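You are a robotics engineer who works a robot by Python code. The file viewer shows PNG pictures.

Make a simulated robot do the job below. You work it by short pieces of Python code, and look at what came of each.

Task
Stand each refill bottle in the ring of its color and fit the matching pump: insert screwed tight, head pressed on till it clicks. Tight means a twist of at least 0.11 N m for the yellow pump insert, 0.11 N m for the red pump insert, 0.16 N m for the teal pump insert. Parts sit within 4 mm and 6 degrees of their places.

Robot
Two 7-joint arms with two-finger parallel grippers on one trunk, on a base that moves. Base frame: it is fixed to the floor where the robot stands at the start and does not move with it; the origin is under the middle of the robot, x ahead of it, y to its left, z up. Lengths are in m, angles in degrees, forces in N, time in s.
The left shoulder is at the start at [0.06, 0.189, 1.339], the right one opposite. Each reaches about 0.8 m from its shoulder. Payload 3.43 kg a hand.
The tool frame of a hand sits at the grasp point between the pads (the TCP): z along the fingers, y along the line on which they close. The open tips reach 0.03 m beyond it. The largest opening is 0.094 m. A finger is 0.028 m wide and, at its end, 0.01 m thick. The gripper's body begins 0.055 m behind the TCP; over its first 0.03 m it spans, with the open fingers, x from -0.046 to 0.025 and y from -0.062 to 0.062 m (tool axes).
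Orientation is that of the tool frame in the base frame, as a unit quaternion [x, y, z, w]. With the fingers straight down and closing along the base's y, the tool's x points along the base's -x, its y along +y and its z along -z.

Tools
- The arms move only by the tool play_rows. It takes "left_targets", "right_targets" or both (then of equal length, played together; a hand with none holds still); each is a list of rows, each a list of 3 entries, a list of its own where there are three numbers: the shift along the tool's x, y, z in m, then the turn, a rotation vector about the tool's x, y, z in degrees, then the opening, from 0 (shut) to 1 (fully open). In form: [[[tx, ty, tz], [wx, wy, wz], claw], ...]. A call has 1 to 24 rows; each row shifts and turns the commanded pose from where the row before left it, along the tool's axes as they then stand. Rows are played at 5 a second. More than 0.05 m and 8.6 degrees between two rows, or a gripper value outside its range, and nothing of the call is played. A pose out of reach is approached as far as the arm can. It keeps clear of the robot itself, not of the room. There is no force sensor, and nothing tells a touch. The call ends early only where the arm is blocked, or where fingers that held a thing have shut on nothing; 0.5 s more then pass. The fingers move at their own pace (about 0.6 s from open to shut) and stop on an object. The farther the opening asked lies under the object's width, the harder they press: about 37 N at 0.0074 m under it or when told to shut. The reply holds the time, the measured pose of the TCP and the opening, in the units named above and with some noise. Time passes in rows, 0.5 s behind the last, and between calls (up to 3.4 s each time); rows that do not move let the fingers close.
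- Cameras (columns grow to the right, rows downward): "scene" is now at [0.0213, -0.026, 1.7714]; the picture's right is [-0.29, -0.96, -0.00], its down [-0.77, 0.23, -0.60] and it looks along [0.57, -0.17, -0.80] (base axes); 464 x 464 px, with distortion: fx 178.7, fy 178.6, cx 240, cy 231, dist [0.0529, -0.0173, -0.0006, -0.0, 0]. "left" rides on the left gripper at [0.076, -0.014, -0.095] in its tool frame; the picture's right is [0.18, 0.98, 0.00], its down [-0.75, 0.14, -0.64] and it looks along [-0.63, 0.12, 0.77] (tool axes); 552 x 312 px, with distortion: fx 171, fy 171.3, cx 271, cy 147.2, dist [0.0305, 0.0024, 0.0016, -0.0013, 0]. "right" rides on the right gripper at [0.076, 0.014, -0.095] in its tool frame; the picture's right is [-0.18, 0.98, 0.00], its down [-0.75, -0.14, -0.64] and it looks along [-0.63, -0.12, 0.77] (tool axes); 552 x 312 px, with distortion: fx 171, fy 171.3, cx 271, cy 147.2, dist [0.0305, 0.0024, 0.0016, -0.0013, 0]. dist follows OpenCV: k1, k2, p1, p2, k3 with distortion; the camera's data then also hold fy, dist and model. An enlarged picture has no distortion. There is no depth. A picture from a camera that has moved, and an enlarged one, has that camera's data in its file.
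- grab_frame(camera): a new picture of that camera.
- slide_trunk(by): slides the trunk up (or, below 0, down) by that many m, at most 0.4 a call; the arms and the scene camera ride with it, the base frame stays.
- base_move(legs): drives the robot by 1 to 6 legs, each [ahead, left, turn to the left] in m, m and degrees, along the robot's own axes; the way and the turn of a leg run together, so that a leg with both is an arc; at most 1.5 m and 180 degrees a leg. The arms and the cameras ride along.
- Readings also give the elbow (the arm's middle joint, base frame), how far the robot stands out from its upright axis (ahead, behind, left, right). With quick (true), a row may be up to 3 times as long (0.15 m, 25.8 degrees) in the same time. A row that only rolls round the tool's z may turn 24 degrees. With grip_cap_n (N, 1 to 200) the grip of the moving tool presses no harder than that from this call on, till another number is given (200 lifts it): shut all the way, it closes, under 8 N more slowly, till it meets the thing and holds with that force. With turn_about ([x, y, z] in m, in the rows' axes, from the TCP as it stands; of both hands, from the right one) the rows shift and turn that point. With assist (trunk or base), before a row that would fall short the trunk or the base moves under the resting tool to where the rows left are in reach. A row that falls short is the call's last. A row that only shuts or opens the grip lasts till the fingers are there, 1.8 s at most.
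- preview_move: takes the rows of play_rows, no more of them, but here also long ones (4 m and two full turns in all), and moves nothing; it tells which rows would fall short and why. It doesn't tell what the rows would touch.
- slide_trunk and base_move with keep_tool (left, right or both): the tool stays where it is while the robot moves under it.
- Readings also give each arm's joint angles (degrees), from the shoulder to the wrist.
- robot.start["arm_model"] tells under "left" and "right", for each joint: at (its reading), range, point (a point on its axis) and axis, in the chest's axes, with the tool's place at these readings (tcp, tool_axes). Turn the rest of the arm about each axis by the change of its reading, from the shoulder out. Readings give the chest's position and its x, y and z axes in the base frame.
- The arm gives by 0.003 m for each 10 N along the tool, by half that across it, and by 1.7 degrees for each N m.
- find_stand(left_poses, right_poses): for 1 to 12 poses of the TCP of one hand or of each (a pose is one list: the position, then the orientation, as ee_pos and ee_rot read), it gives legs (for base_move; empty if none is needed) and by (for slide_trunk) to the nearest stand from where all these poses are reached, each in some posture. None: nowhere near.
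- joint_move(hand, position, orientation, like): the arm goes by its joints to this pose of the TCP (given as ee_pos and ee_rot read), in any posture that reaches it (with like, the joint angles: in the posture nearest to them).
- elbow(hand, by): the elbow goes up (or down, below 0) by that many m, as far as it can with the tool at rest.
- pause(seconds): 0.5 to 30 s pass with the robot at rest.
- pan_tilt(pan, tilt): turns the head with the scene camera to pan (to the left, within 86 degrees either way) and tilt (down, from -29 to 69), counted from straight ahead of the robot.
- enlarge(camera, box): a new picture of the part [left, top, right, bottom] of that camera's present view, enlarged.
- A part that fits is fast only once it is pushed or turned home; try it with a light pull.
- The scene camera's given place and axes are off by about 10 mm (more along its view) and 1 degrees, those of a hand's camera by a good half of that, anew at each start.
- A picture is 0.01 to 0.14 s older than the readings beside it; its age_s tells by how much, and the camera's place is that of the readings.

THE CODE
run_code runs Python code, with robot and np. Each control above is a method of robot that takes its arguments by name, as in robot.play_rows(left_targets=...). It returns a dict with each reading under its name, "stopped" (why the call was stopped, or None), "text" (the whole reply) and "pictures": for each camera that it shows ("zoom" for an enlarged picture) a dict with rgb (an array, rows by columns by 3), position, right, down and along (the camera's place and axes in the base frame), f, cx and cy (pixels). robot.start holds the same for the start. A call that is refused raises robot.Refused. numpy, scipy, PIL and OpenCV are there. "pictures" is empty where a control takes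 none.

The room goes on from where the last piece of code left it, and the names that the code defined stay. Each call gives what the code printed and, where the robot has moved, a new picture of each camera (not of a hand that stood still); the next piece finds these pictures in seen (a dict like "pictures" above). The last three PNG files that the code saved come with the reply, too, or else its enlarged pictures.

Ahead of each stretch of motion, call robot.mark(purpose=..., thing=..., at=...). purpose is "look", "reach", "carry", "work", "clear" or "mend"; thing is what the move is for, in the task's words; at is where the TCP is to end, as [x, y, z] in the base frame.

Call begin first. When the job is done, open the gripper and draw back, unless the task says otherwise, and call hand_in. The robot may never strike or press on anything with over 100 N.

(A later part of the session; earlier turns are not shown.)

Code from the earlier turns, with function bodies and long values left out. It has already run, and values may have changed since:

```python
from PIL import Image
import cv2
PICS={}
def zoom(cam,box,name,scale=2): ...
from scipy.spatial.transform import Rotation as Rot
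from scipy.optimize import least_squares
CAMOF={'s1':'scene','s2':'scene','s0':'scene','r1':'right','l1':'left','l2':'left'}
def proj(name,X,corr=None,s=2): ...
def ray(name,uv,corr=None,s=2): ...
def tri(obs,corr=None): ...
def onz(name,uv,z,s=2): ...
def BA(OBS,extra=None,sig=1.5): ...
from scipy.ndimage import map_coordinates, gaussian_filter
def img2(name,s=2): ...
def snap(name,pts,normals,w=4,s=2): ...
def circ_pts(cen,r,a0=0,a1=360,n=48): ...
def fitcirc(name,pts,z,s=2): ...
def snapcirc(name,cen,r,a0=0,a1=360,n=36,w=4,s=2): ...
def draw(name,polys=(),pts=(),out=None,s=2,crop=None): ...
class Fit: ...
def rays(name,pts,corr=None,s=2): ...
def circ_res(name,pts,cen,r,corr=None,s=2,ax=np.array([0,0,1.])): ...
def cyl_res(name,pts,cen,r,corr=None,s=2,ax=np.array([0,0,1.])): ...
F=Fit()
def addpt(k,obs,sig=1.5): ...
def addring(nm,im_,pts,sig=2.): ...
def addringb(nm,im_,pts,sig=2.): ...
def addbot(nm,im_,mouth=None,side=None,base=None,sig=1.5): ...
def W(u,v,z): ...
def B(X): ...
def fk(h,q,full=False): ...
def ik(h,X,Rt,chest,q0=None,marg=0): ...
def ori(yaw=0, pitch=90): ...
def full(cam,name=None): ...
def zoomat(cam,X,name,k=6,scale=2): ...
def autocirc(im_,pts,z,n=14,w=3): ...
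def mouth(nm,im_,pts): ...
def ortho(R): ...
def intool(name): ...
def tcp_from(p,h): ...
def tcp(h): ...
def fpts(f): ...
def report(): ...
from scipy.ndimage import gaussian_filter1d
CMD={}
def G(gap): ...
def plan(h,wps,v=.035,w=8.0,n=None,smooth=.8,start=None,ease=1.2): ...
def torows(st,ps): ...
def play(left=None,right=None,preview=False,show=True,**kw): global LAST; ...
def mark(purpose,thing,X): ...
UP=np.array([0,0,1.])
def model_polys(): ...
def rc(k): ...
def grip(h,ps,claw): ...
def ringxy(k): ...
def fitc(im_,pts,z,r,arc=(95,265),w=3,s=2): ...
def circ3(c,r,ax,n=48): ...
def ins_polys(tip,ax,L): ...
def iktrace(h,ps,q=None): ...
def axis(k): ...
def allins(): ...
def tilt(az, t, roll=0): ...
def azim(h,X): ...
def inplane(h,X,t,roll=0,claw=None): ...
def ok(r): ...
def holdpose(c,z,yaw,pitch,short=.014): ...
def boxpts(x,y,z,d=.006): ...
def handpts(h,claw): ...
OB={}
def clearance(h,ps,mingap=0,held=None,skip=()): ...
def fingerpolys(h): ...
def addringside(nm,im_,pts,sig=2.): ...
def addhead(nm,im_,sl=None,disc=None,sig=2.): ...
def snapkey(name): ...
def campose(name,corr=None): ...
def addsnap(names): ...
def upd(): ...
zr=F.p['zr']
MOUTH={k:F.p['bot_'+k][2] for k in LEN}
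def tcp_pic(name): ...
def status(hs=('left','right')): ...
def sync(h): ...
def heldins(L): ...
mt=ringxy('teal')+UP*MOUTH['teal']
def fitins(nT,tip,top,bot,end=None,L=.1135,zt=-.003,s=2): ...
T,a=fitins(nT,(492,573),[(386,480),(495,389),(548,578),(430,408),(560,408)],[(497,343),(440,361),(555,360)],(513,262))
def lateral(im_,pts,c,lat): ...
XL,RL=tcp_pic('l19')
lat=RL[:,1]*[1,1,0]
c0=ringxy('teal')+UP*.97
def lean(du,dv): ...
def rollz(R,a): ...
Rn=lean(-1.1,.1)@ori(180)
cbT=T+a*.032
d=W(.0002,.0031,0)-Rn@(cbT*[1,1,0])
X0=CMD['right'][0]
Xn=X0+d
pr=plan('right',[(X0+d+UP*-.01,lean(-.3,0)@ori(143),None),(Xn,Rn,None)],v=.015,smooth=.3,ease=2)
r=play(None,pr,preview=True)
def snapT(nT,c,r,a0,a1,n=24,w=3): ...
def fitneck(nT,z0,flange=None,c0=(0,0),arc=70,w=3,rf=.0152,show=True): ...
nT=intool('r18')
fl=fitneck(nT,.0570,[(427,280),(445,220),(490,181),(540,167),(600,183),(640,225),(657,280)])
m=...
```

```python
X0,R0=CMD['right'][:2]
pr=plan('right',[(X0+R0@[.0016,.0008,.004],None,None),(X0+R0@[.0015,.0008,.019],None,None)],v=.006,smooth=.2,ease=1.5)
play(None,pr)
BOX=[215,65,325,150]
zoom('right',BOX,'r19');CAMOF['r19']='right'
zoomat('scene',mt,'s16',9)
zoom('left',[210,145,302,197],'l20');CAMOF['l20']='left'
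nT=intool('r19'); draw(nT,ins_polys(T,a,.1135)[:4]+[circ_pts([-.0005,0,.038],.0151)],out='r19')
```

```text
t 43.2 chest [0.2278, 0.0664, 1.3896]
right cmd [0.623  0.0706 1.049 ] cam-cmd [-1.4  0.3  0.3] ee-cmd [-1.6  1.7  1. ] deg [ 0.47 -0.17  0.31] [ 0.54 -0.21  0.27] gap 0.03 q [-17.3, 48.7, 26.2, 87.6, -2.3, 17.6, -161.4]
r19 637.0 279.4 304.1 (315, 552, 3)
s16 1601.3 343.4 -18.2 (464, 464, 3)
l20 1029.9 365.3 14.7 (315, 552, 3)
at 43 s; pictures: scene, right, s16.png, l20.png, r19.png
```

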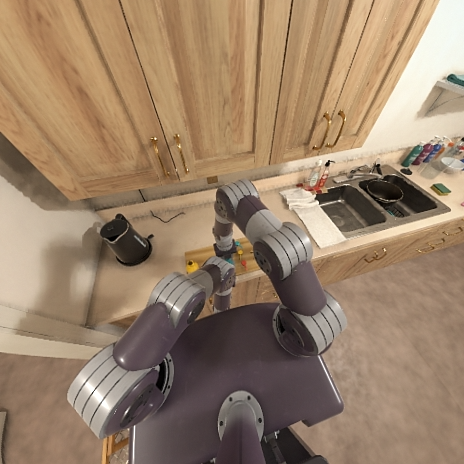

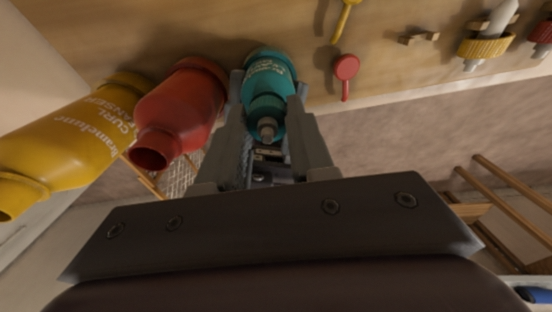

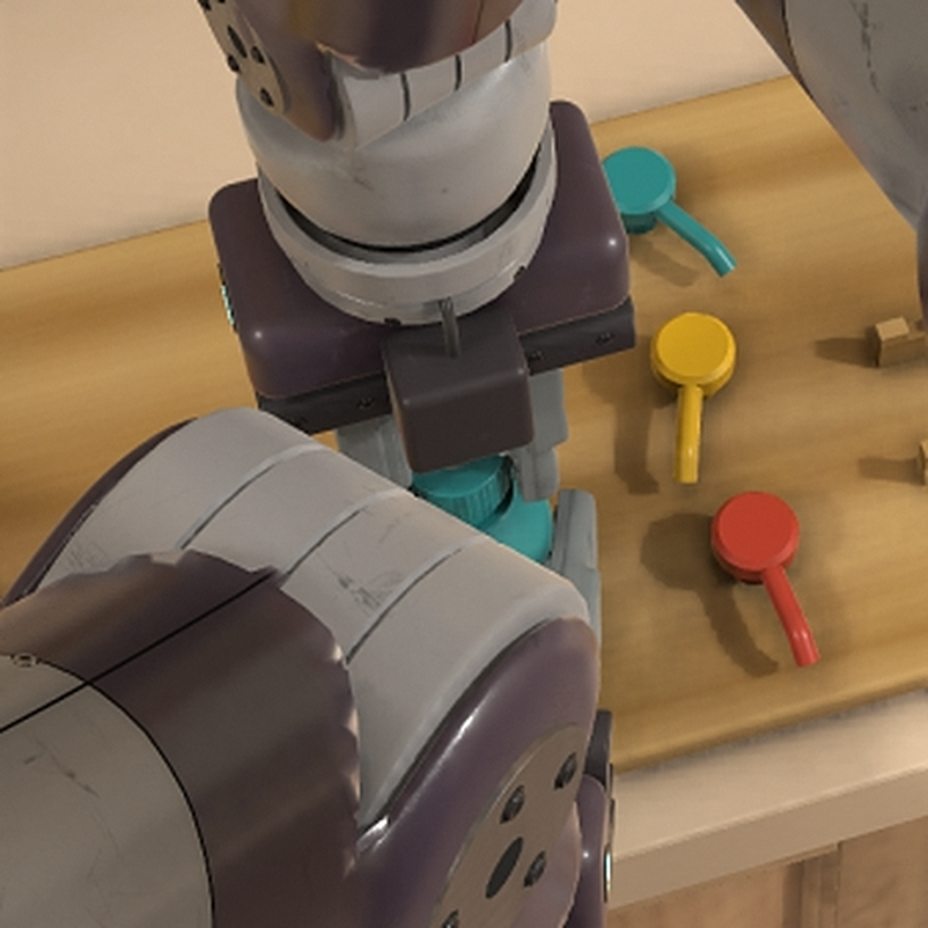

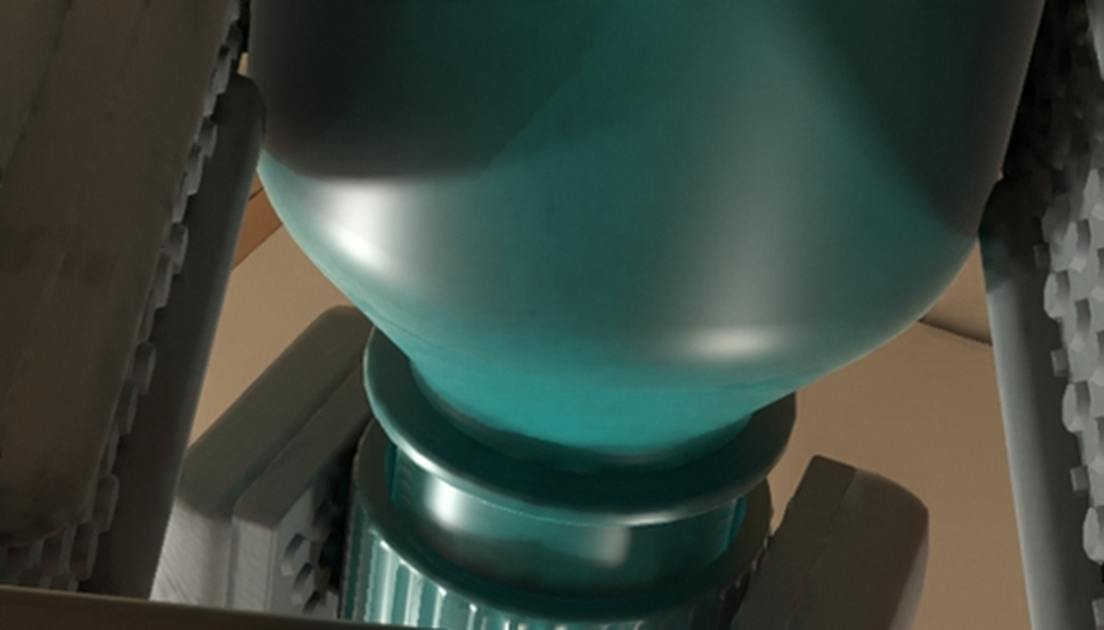

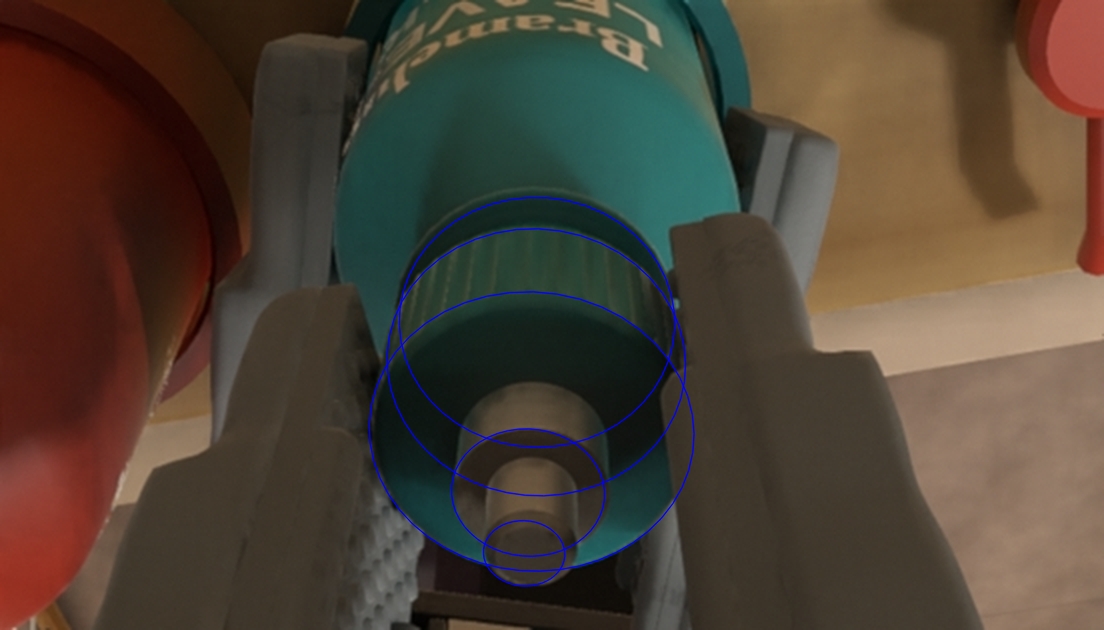

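```python
def screwrows(total,dz,step=20,first=None,side=np.zeros(3)):
    X,R,c=CMD['right']; n=int(np.ceil(abs(total)/step)); ps=[]
    for i in range(1,n+1): ps.append([X+R[:,2]*dz*i/n+side*i/n,rollz(R,total*i/n),c])
    return ps
zoom('left',[60,10,244,114],'lref0');CAMOF['lref0']='left'
X0,R0,c=CMD['right']
mark('work','teal pump insert',X0-UP*.004)
p0=[X0+R0@[-.0004,0,.0015],R0,c]; keep=CMD['right']; CMD['right']=p0
pr=[p0]+screwrows(100,.0008); CMD['right']=keep
play(None,pr,grip_cap_n=16)
zoom('right',BOX,'r20');CAMOF['r20']='right'
zoom('left',[210,145,302,197],'l21');CAMOF['l21']='left'
```

```text
lref0 523.6 623.4 412.1 (315, 552, 3)
t 44.9 chest [0.228, 0.0666, 1.3896]
right cmd [0.6226 0.0705 1.0467] cam-cmd [-0.5  0.5  2. ] ee-cmd [-0.9  0.9  0.4] deg [-0.01  0.06  0.43] [-0.06  0.1   0.38] gap 0.03 q [-17.5, 47.6, 28.8, 85.4, -3.5, 18.5, -60.1]
r20 637.0 279.4 304.1 (315, 552, 3)
l21 1029.9 365.3 14.7 (315, 552, 3)
at 45 s; pictures: scene, right, lref0.png, r20.png, l21.png
```

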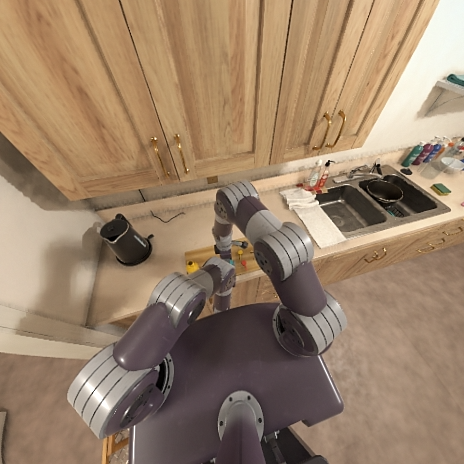

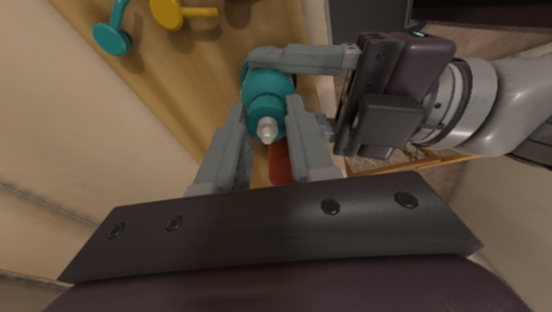

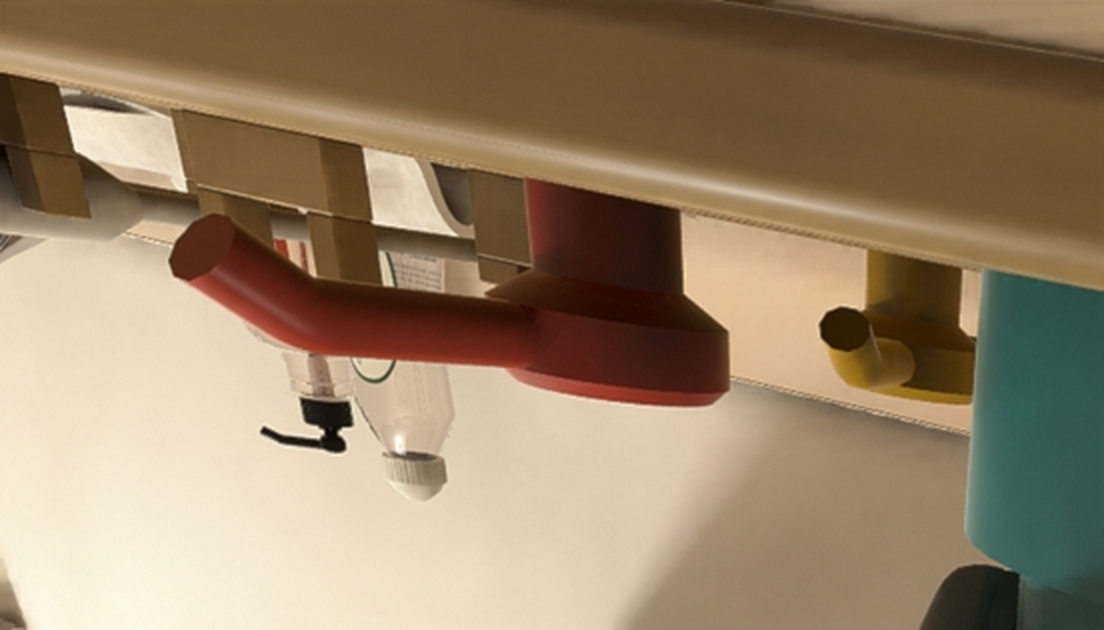

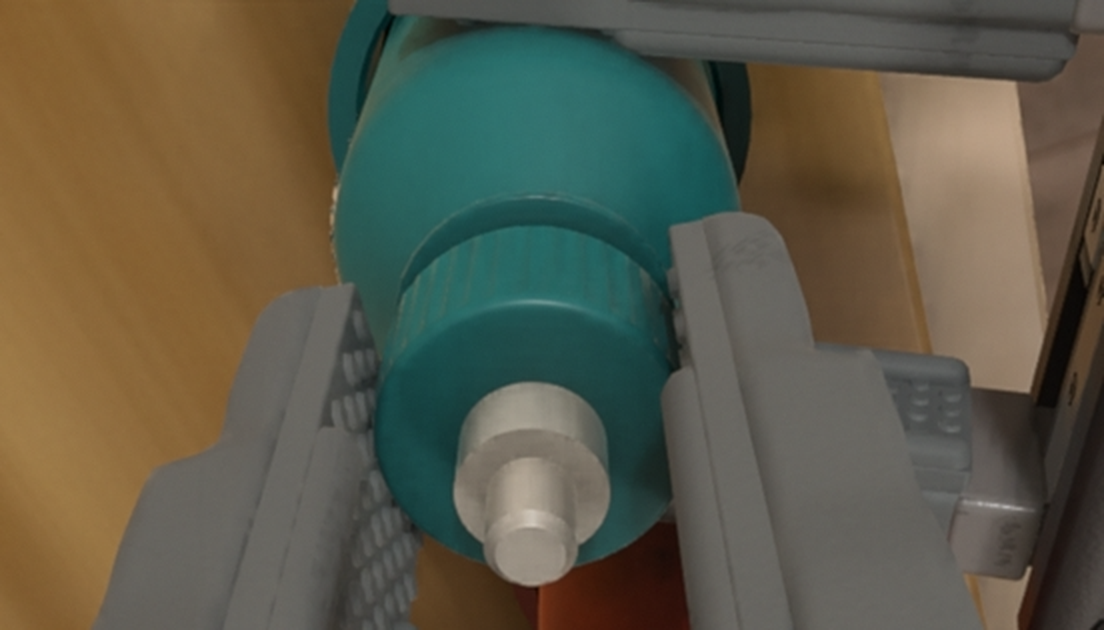

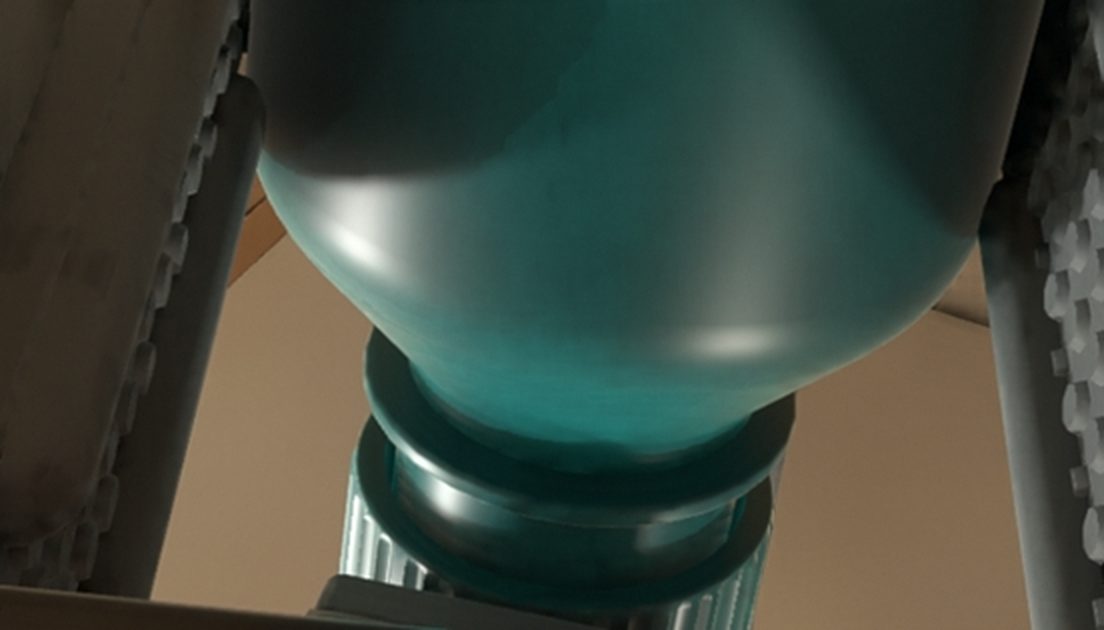

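```python
def match(n0,n1,box,s=2,pad=60):
    A=cv2.cvtColor(img2(n0,s),cv2.COLOR_RGB2GRAY);Bm=cv2.cvtColor(img2(n1,s),cv2.COLOR_RGB2GRAY)
    l,t,r_,b=box; L=max(0,l-pad);T_=max(0,t-pad); M=cv2.matchTemplate(Bm[T_:b+pad,L:r_+pad],A[t:b,l:r_],cv2.TM_CCOEFF_NORMED)
    j,i=np.unravel_index(M.argmax(),M.shape); sub=lambda a,b,c:(a-c)/(2*(a-2*b+c))
    di=sub(*M[j,i-1:i+2]) if 0<i<M.shape[1]-1 else 0; dj=sub(*M[j-1:j+2,i]) if 0<j<M.shape[0]-1 else 0
    return np.array([i+di+L-l,j+dj+T_-t]),M.max()
def yawshift(n0,n1,box):
    d,q=match(n0,n1,box); c=np.array([(box[0]+box[2])/2,(box[1]+box[3])/2]); a=ray(n0,c)[1]; b=ray(n0,c+d)[1]
    return round(float(np.degrees(np.arctan2(a[1],a[0])-np.arctan2(b[1],b[0]))),3),round(float(np.degrees(np.arcsin(a[2])-np.arcsin(b[2]))),3),round(float(q),2)
def zq(cam,box,name):
    PICS[name]=robot.enlarge(camera=cam,box=box)['pictures']['zoom']; CAMOF[name]=cam
zq('left',[60,10,244,114],'lref1'); SOAP=(255,400,455,505)
print('left hand yaw',yawshift('lref0','lref1',SOAP))
pr=screwrows(224,.0018)
r=play(None,pr,preview=True); assert ok(r)
play(None,pr)
zq('left',[60,10,244,114],'lref2'); print('left hand yaw',yawshift('lref0','lref2',SOAP))
zoom('right',BOX,'r21');CAMOF['r21']='right'
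zoom('left',[210,145,302,197],'l22');CAMOF['l22']='left'
```

```text
left hand yaw (-0.299, -0.212, 0.99)
every row is in reach
t 47.6 chest [0.2278, 0.0667, 1.3895]
right cmd [0.6226 0.0705 1.0449] cam-cmd [-0.1  0.2  2.2] ee-cmd [-1.2  0.1  2.2] deg [0.37 0.3  0.18] [0.36 0.28 0.32] gap 0.03 q [-17.2, 45.0, 34.7, 81.0, -1.9, 19.8, 162.2]
left hand yaw (-0.076, 0.052, 1.0)
r21 637.0 279.4 304.1 (315, 552, 3)
l22 1029.9 365.3 14.7 (315, 552, 3)
at 48 s; pictures: scene, right, r21.png, l22.png
```

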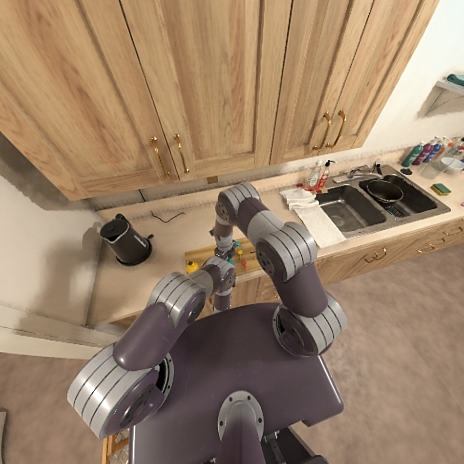

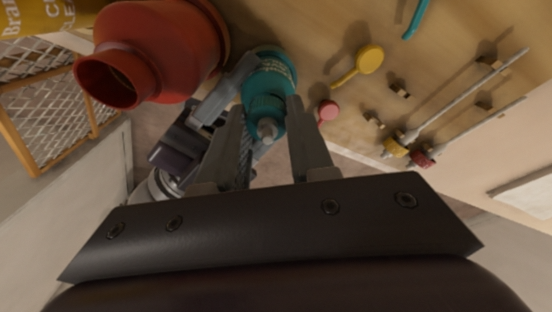

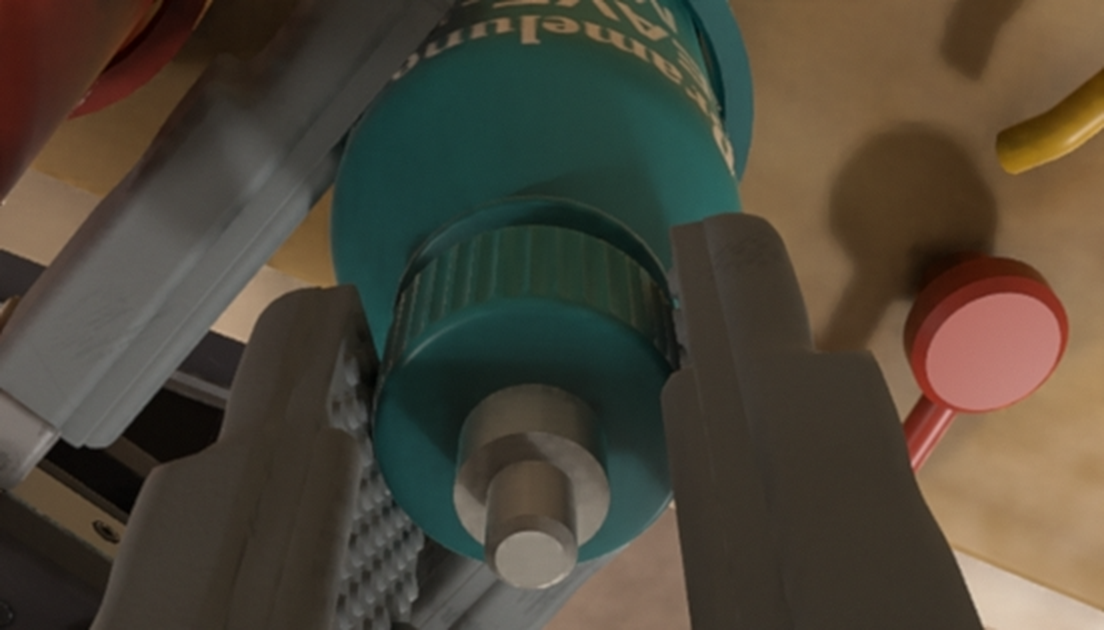

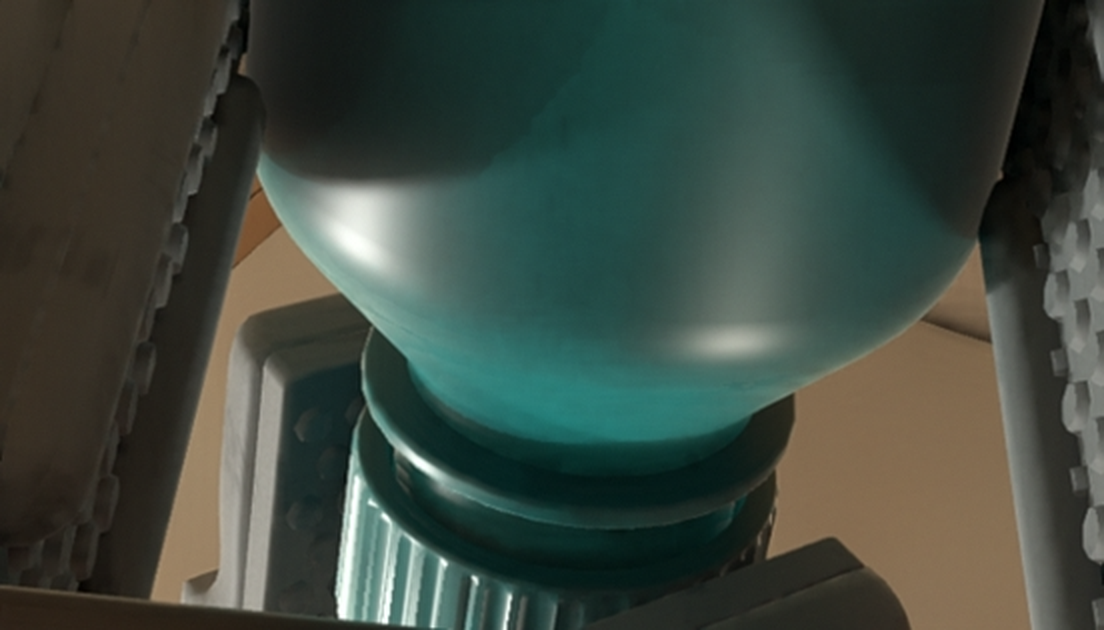

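```python
def ribs(name,z=.024,c=(-.0007,0),r_=.0154,N=None,arc=(-35,55)):
    nT=intool(name); a=np.linspace(*arc,361); I=cv2.cvtColor(img2(name),cv2.COLOR_RGB2GRAY).astype(float); v=0
    for dz in np.linspace(-.003,.003,9):
        uv=proj(nT,circ_pts([*c,z+dz],r_,*arc,361)); v=v+map_coordinates(I,[uv[:,1],uv[:,0]],order=1)
    v=v/gaussian_filter1d(v,25)-1; v*=np.hanning(len(v))
    Ns=np.arange(24,70); S=np.array([np.sum(v*np.exp(-1j*n*np.radians(a))) for n in Ns]); i=np.argmax(abs(S)) if N is None else list(Ns).index(N)
    return int(Ns[i]),round(float(-np.degrees(np.angle(S[i]))/Ns[i]),2),round(float(abs(S[i])),1)
for n in('r19','r20','r21'): print(n,ribs(n),ribs(n,N=40))
def gapL(name,flp,cop):
    c=ringxy('teal')+UP*(MOUTH['teal']-.0165)
    x=least_squares(lambda x:np.r_[circ_res(name,flp,x[:3],.0151),circ_res(name,cop,x[:3]+UP*x[3],.0153),(x[:3]-c)/.002],[*c,.007],x_scale=.01); return round(x.x[3]*1000,2),x.fun.std().round(2)
flp=[(363,370),(400,455),(500,510),(620,528),(740,499),(795,425)]
print(gapL('l20',flp,[(380,528),(470,596),(580,621)]),gapL('l21',flp,[(380,520),(590,612),(720,582)]),gapL('l22',flp,[(380,503),(470,570),(580,595)]))
Image.fromarray(np.concatenate([img2(n)[180:400,360:700] for n in('r19','r20','r21')],1)).resize((1530,330),Image.LANCZOS).point(lambda v:min(255,v*2)).save('cmp.png')
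Image.fromarray(np.concatenate([img2(n)[400:630,330:800] for n in('l20','l21','l22')],0)).resize((705,1035),Image.LANCZOS).point(lambda v:min(255,v*2)).save('cmp2.png')
```

```text
r19 (38, -2.22, 3.6) (40, -1.67, 2.5)
r20 (33, 1.24, 1.2) (40, -3.01, 1.1)
r21 (37, -2.76, 5.6) (40, -2.45, 3.0)
(np.float64(7.27), np.float64(1.79)) (np.float64(6.57), np.float64(1.21)) (np.float64(5.24), np.float64(1.46))
at 48 s; pictures: cmp.png, cmp2.png
```

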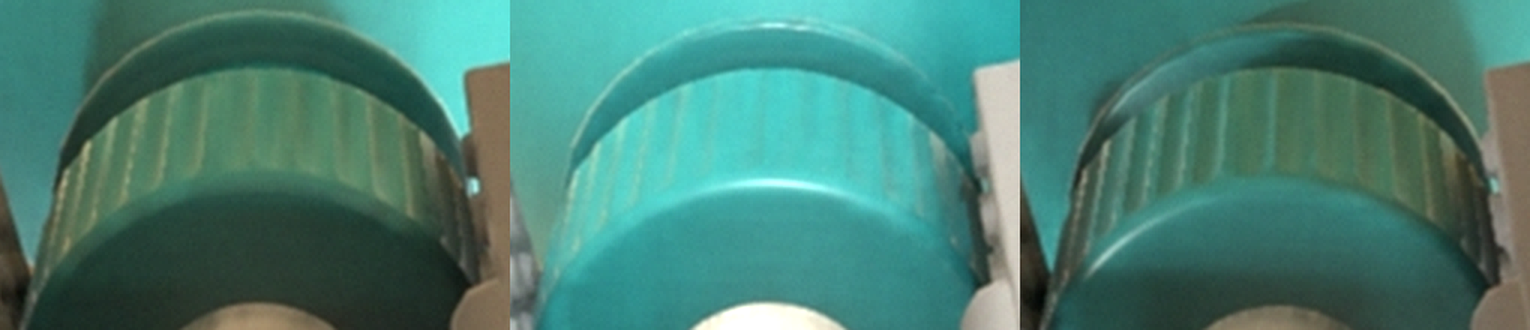

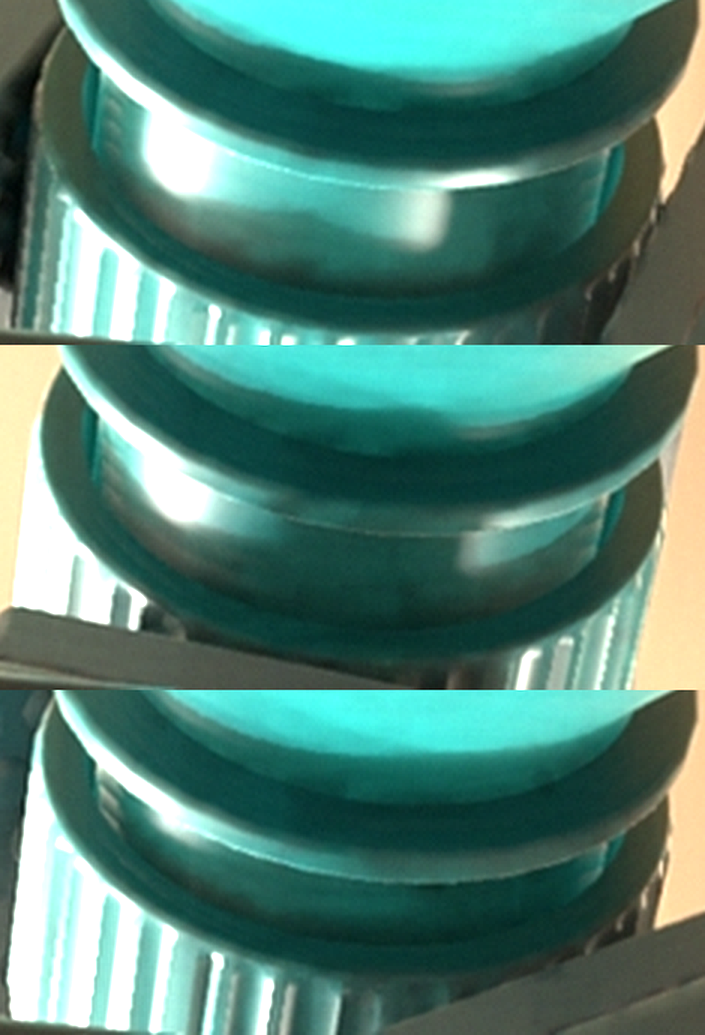

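```python
def regrip(back,lift=.001,gap=.041):
    X,R,c=CMD['right']; n=int(np.ceil(back/23.5)); X=X-R[:,2]*lift
    ps=[[CMD['right'][0],R,G(gap)]]+[[X,rollz(R,-back*i/n),G(gap)] for i in range(1,n+1)]
    return grip('right',ps,0)
pr=regrip(300)
r=play(None,pr,preview=True); assert ok(r)
play(None,pr,grip_cap_n=16)
zq('right',BOX,'r22'); zq('left',[60,10,244,114],'lref3'); zq('left',[210,145,302,197],'l23')
play(None,screwrows(170,.0012,22))
zq('right',BOX,'r23'); zq('left',[60,10,244,114],'lref4'); zq('left',[210,145,302,197],'l24')
print('left hand yaw',yawshift('lref0','lref3',SOAP),yawshift('lref0','lref4',SOAP))
def cmpR(ns,g=2): Image.fromarray(np.concatenate([img2(n)[180:400,360:700] for n in ns],0)).resize((680,440*len(ns)),Image.LANCZOS).point(lambda v:min(255,int(v*g))).save('cmp.png')
def cmpL(ns,g=2): Image.fromarray(np.concatenate([img2(n)[400:630,330:800] for n in ns],0)).resize((705,345*len(ns)),Image.LANCZOS).point(lambda v:min(255,int(v*g))).save('cmp2.png')
cmpR(['r22','r23']);cmpL(['l22','l23','l24'])
for n in('r22','r23'): print(n,ribs(n),ribs(n,N=36))
```

```text
every row is in reach
t 52.3 chest [0.2281, 0.0666, 1.3896]
right cmd [0.6226 0.0705 1.0459] cam-cmd [-0.1  0.3  1.1] ee-cmd [-0.1  1.3  1.1] deg [0.18 0.26 0.37] [0.19 0.14 0.33] gap 0.03 q [-17.2, 47.4, 30.0, 84.2, -2.5, 18.9, -137.3]
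t 54.2 chest [0.2274, 0.0667, 1.3896]
right cmd [0.6226 0.0705 1.0447] cam-cmd [-0.9  2.7  1.2] ee-cmd [-1.3  1.3  1. ] deg [ 0.4   0.27 -0.07] [ 0.39  0.19 -0.2 ] gap 0.0299 q [-17.3, 45.9, 33.8, 81.2, -1.9, 19.7, 32.6]
left hand yaw (-0.138, -0.387, 0.99) (0.037, 0.064, 1.0)
r22 (40, 4.27, 4.6) (36, 4.39, 2.5)
r23 (39, 3.29, 3.0) (36, 3.09, 1.8)
at 54 s; pictures: scene, right, cmp.png, cmp2.png
```

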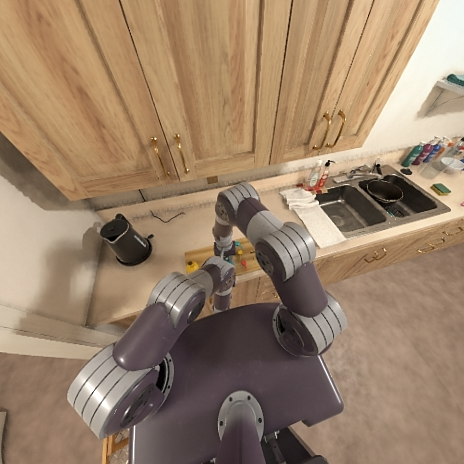

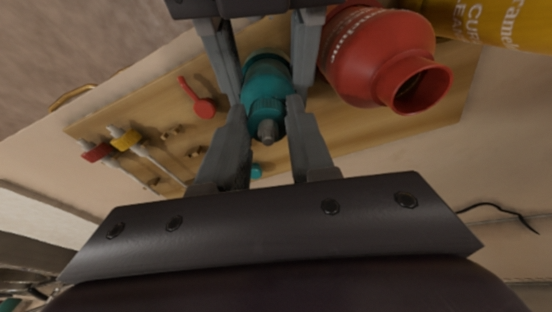

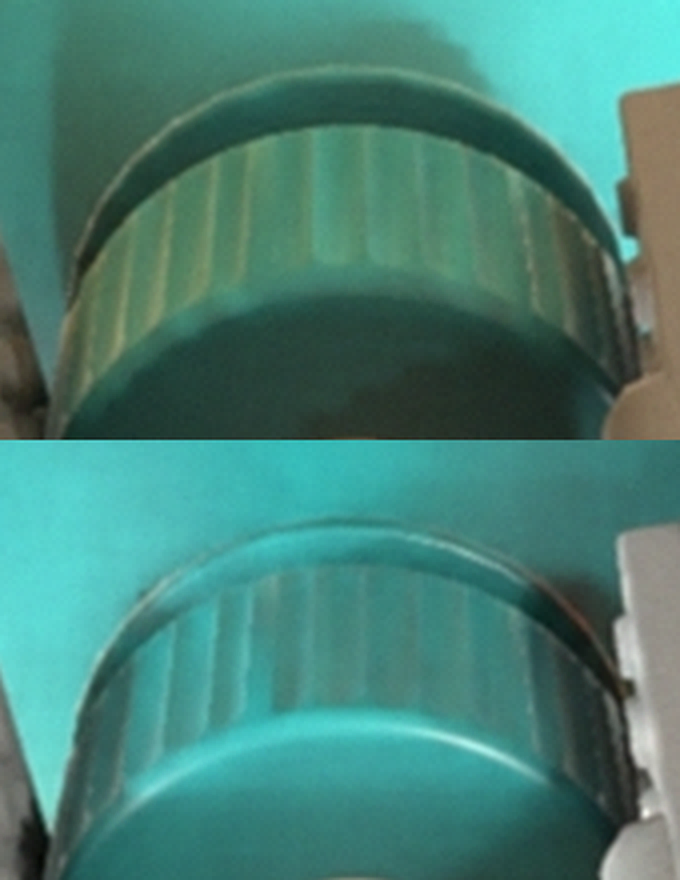

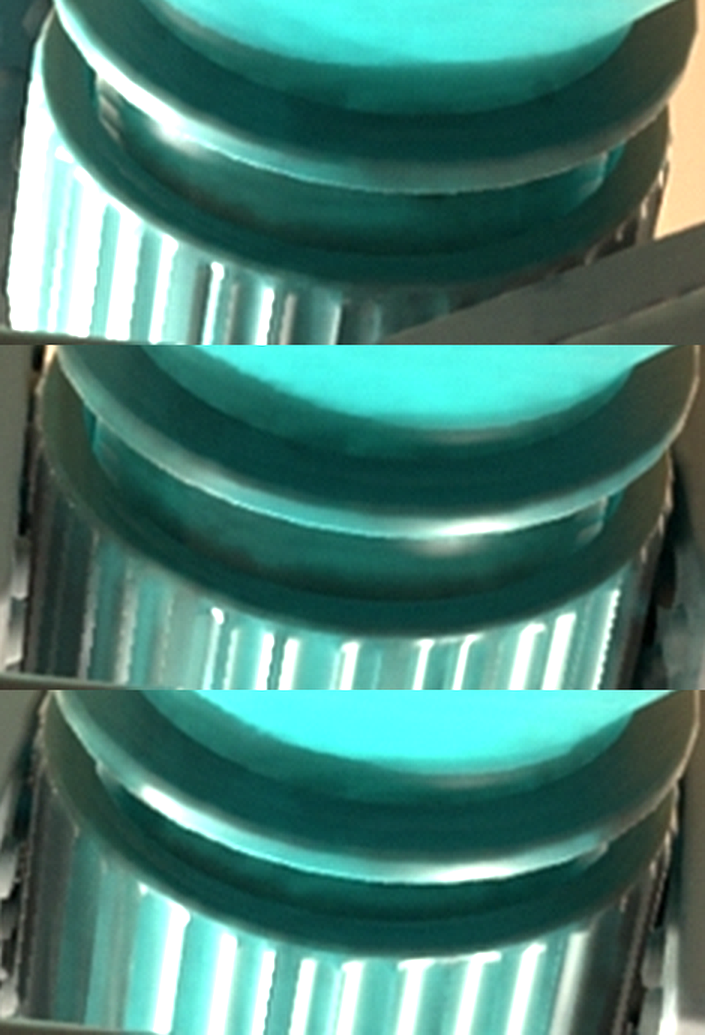

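```python
play(None,screwrows(124,.0009,18))
zq('right',BOX,'r24'); zq('left',[60,10,244,114],'lref5'); zq('left',[210,145,302,197],'l25')
print('left hand yaw',yawshift('lref0','lref5',SOAP))
cmpR(['r23','r24']);cmpL(['l23','l24','l25'])
for n in('r23','r24'): print(n,ribs(n),ribs(n,N=40))
zoom('right',BOX,'r24')
```

```text
t 56.2 chest [0.2275, 0.0668, 1.3904]
right cmd [0.6226 0.0705 1.0438] cam-cmd [-1.1  0.3  1.1] ee-cmd [-2.3  0.6  1.6] deg [0.11 0.15 0.93] [0.25 0.18 0.81] gap 0.0299 q [-17.2, 44.4, 36.6, 79.5, -2.5, 19.9, 156.0]
left hand yaw (-0.637, -0.193, 0.99)
r23 (39, 3.29, 3.0) (40, 3.41, 2.6)
r24 (38, 2.74, 6.6) (40, 2.88, 5.3)
r24 637.0 279.4 304.1 (315, 552, 3)
at 56 s; pictures: scene, right, left, cmp.png, cmp2.png, r24.png
```

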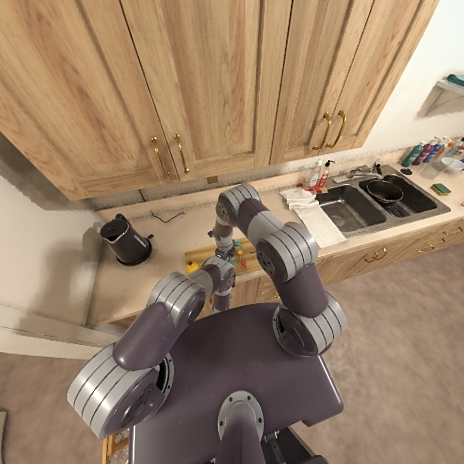

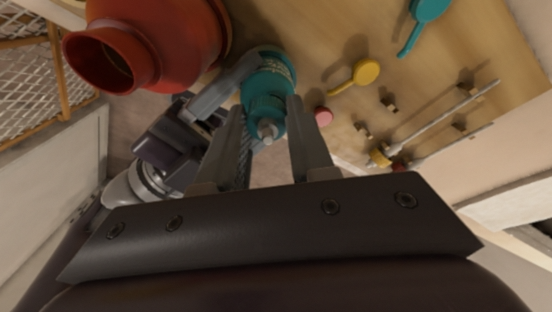

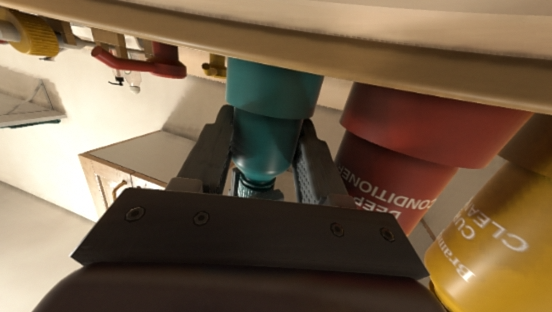

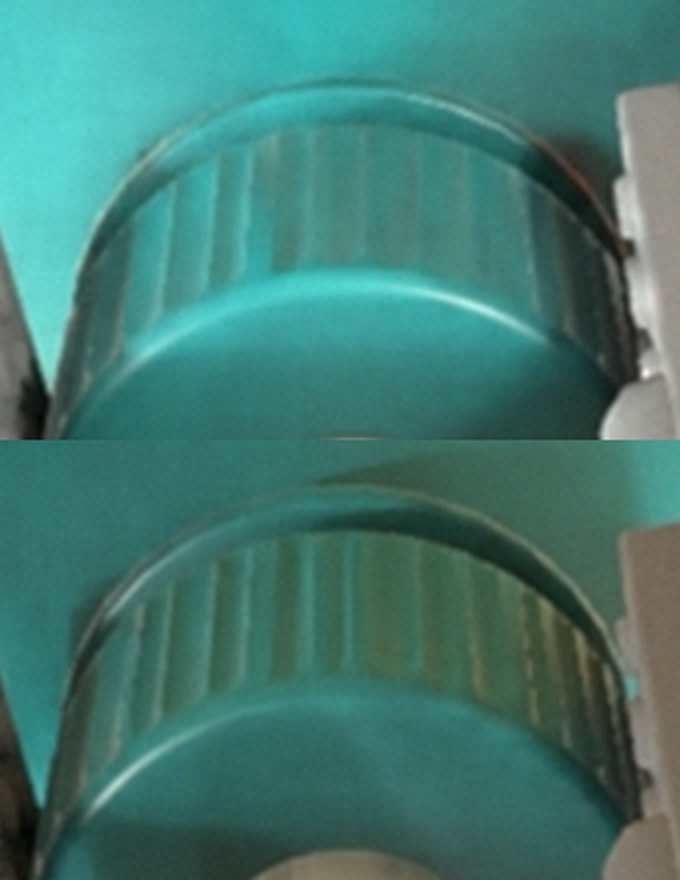

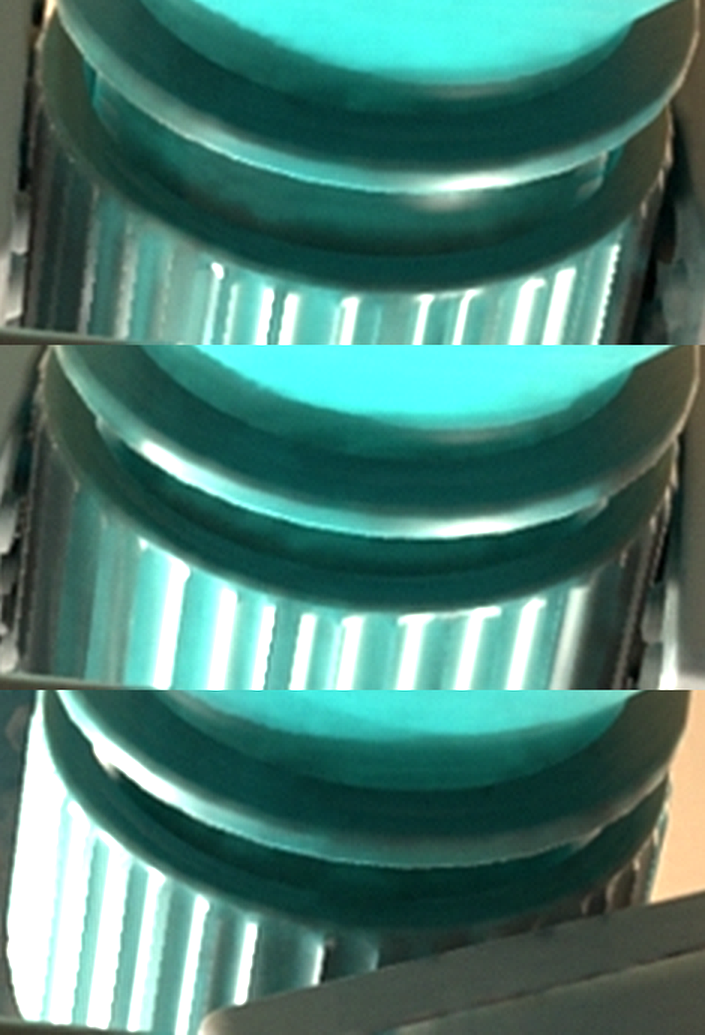

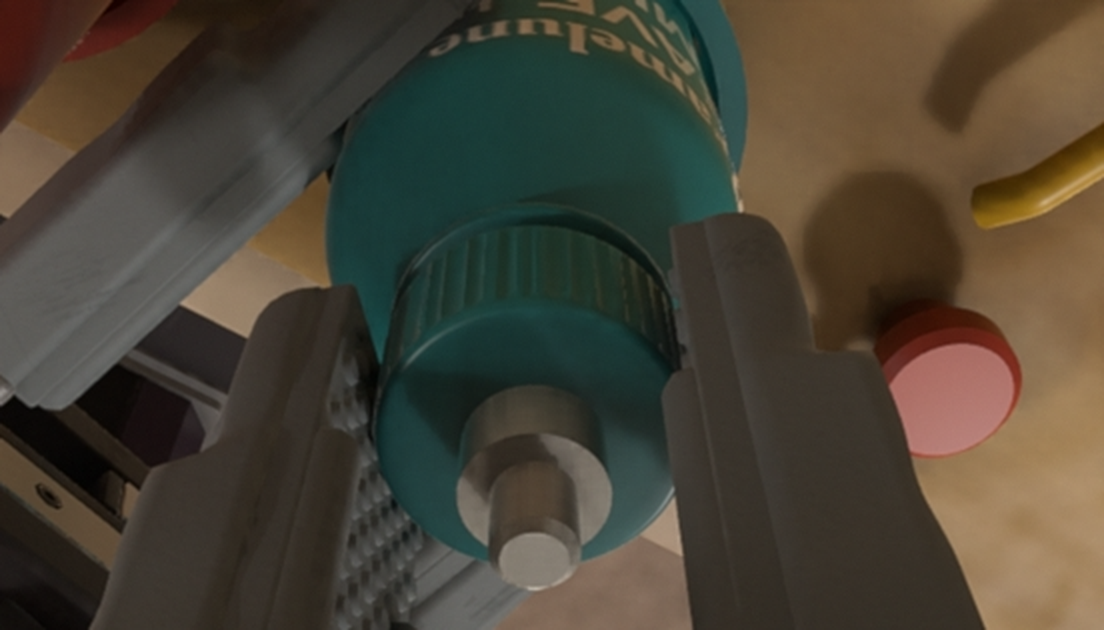

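```python
NOZ={}
for k,pt in(('teal',(316,180)),('yel',(286,344)),('red',(379,484))):
    hp={'teal':(243,113),'yel':(290,241),'red':(340,381)}[k]
    d=B(onz('s10',pt,.934)-onz('s10',hp,F.p['zh'])); NOZ[k]=np.degrees(np.arctan2(d[1],d[0]))%360; print(k,NOZ[k],np.linalg.norm(d[:2]))
OB['stem_teal']=(ringxy('teal')[:2],.008,MOUTH['teal']+.021)
X0,R0,c=CMD['right']
gh=np.array([*F.p['teal_head'][:2],.9615])
pr=[[X0+UP*.001,R0,G(.046)]]
pr+=plan('right',[(X0+UP*.048,None,None),(gh+UP*.085+W(-.045,.03,0),ori(-143),None),(gh+UP*.022,None,G(.044))],v=.03,smooth=.45,ease=2,start=pr[0])
clearance('right',pr); r=play(None,pr,preview=True); assert ok(r)
mark('reach','teal pump head',gh); play(None,pr)
zoom('right',[200,55,340,150],'r25');CAMOF['r25']='right'
zq('left',[60,10,244,114],'lref6');print('left hand yaw',yawshift('lref0','lref6',SOAP))
zoom('left',[190,90,350,200],'l26');CAMOF['l26']='left'
```

```text
teal 212.3592349137191 0.03971143129734324
yel 160.84395158691854 0.04031269374717199
red 184.06994992399117 0.0403502438561625
right clear mm {'body_teal': (15.8, 1), 'neck_teal': (6.9, 2), 'head_teal': (13.3, 11), 'body_red': (19.9, 1), 'stem_teal': (-2.7, 5)}
every row is in reach
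STOPPED time_s: 58.1
left_ee_pos: [0.5919, -0.1727, 0.9783]
left_ee_rot: [0.288, 0.727, -0.227, 0.58]
left_finger_gap: 0.0488
left_joint angles: [-47.0, 86.1, 32.8, 71.1, 26.9, -85.9, 4.4]
left_elbow: [0.4538, -0.0481, 1.2996]
right_ee_pos: [0.6307, -0.224, 1.0769]
right_ee_rot: [0.99, 0.14, -0.014, -0.024]
right_finger_gap: 0.0502
right_joint angles: [-10.2, 48.7, 27.8, 74.7, 3.8, 31.3, 147.3]
right_elbow: [0.4805, -0.1931, 1.5028]
right joints allow a turn about the tool's z of: [20.0, -320.0]
trunk travel left (down, up): [-0.967, 0.023]
robot x, y, heading: [0.2281, 0.0684, -23.7]
stands out: [0.587, 0.256, 0.281, 0.265]
chest position: [0.2273, 0.0663, 1.394]
chest axes: [[0.9166, -0.3998, -0.0008], [0.3998, 0.9166, 0.0004], [0.0005, -0.0007, 1.0]]
head pan, tilt: [-16.9, 53.2]
stopped in row 8 (right hand): the arm was blocked; the commanded pose is now the measured one
right cmd [ 0.7488 -0.0165  0.9835] cam-cmd [-81.3  57.5  92.5] ee-cmd [-80.7  56.7  93.4] deg [1.55 2.81 2.17] [1.58 2.76 2.1 ] gap 0.0502 q [-10.2, 48.7, 27.8, 74.7, 3.8, 31.3, 147.3]
Traceback (most recent call last):
  File "code49", line 12, in <module>
    mark('reach','teal pump head',gh); play(None,pr)
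                                       ~~~~^^^^^^^^^
  File "code14", line 54, in play
    if r['stopped']: print('STOPPED',r['text']); status(ps); raise RuntimeError('stopped')
                                                             ^^^^^^^^^^^^^^^^^^^^^^^^^^^^^
RuntimeError: stopped
at 58 s; pictures: scene, right, left
```

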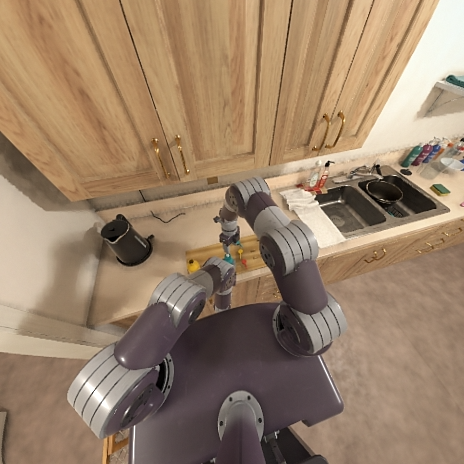

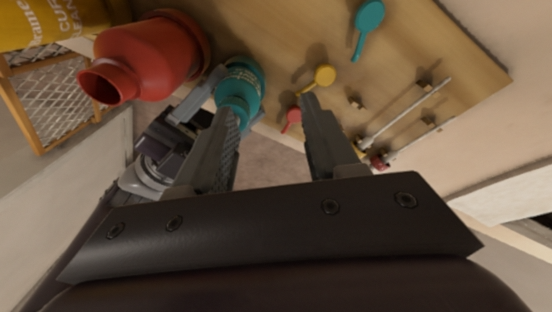

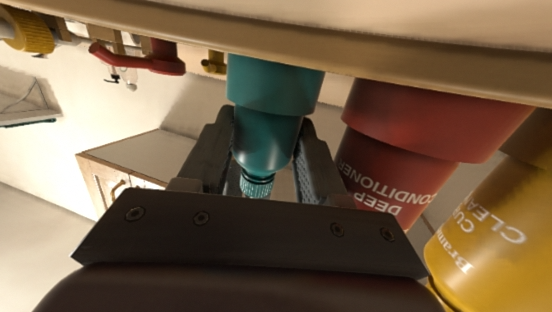

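```python
zoomat('scene',mt+UP*.01,'s17',8)
zoom('right',[150,45,340,170],'r25');CAMOF['r25']='right'
zq('left',[60,10,244,114],'lref6');print('left hand yaw',yawshift('lref0','lref6',SOAP))
zoom('left',[190,90,350,200],'l26');CAMOF['l26']='left'
status()
```

```text
s17 1433.6 327.7 16.5 (464, 464, 3)
r25 434.5 339.5 256.7 (315, 552, 3)
left hand yaw (0.006, 0.241, 0.99)
l26 491.4 278.4 163.7 (315, 552, 3)
left cmd [0.6067 0.0738 0.9766] cam-cmd [ 6.4 -1.8  2.1] ee-cmd [ 5.6 -1.5  1.7] deg [-0.19 -1.   -0.12] [-0.15 -1.09 -0.04] gap 0.0488 q [-47.0, 86.1, 32.8, 71.1, 26.9, -85.9, 4.4]
right cmd [ 0.7488 -0.0165  0.9835] cam-cmd [-81.3  57.5  92.5] ee-cmd [-80.7  56.7  93.4] deg [1.55 2.81 2.17] [1.58 2.76 2.1 ] gap 0.0502 q [-10.2, 48.7, 27.8, 74.7, 3.8, 31.3, 147.3]
at 58 s; pictures: s17.png, r25.png, l26.png
```

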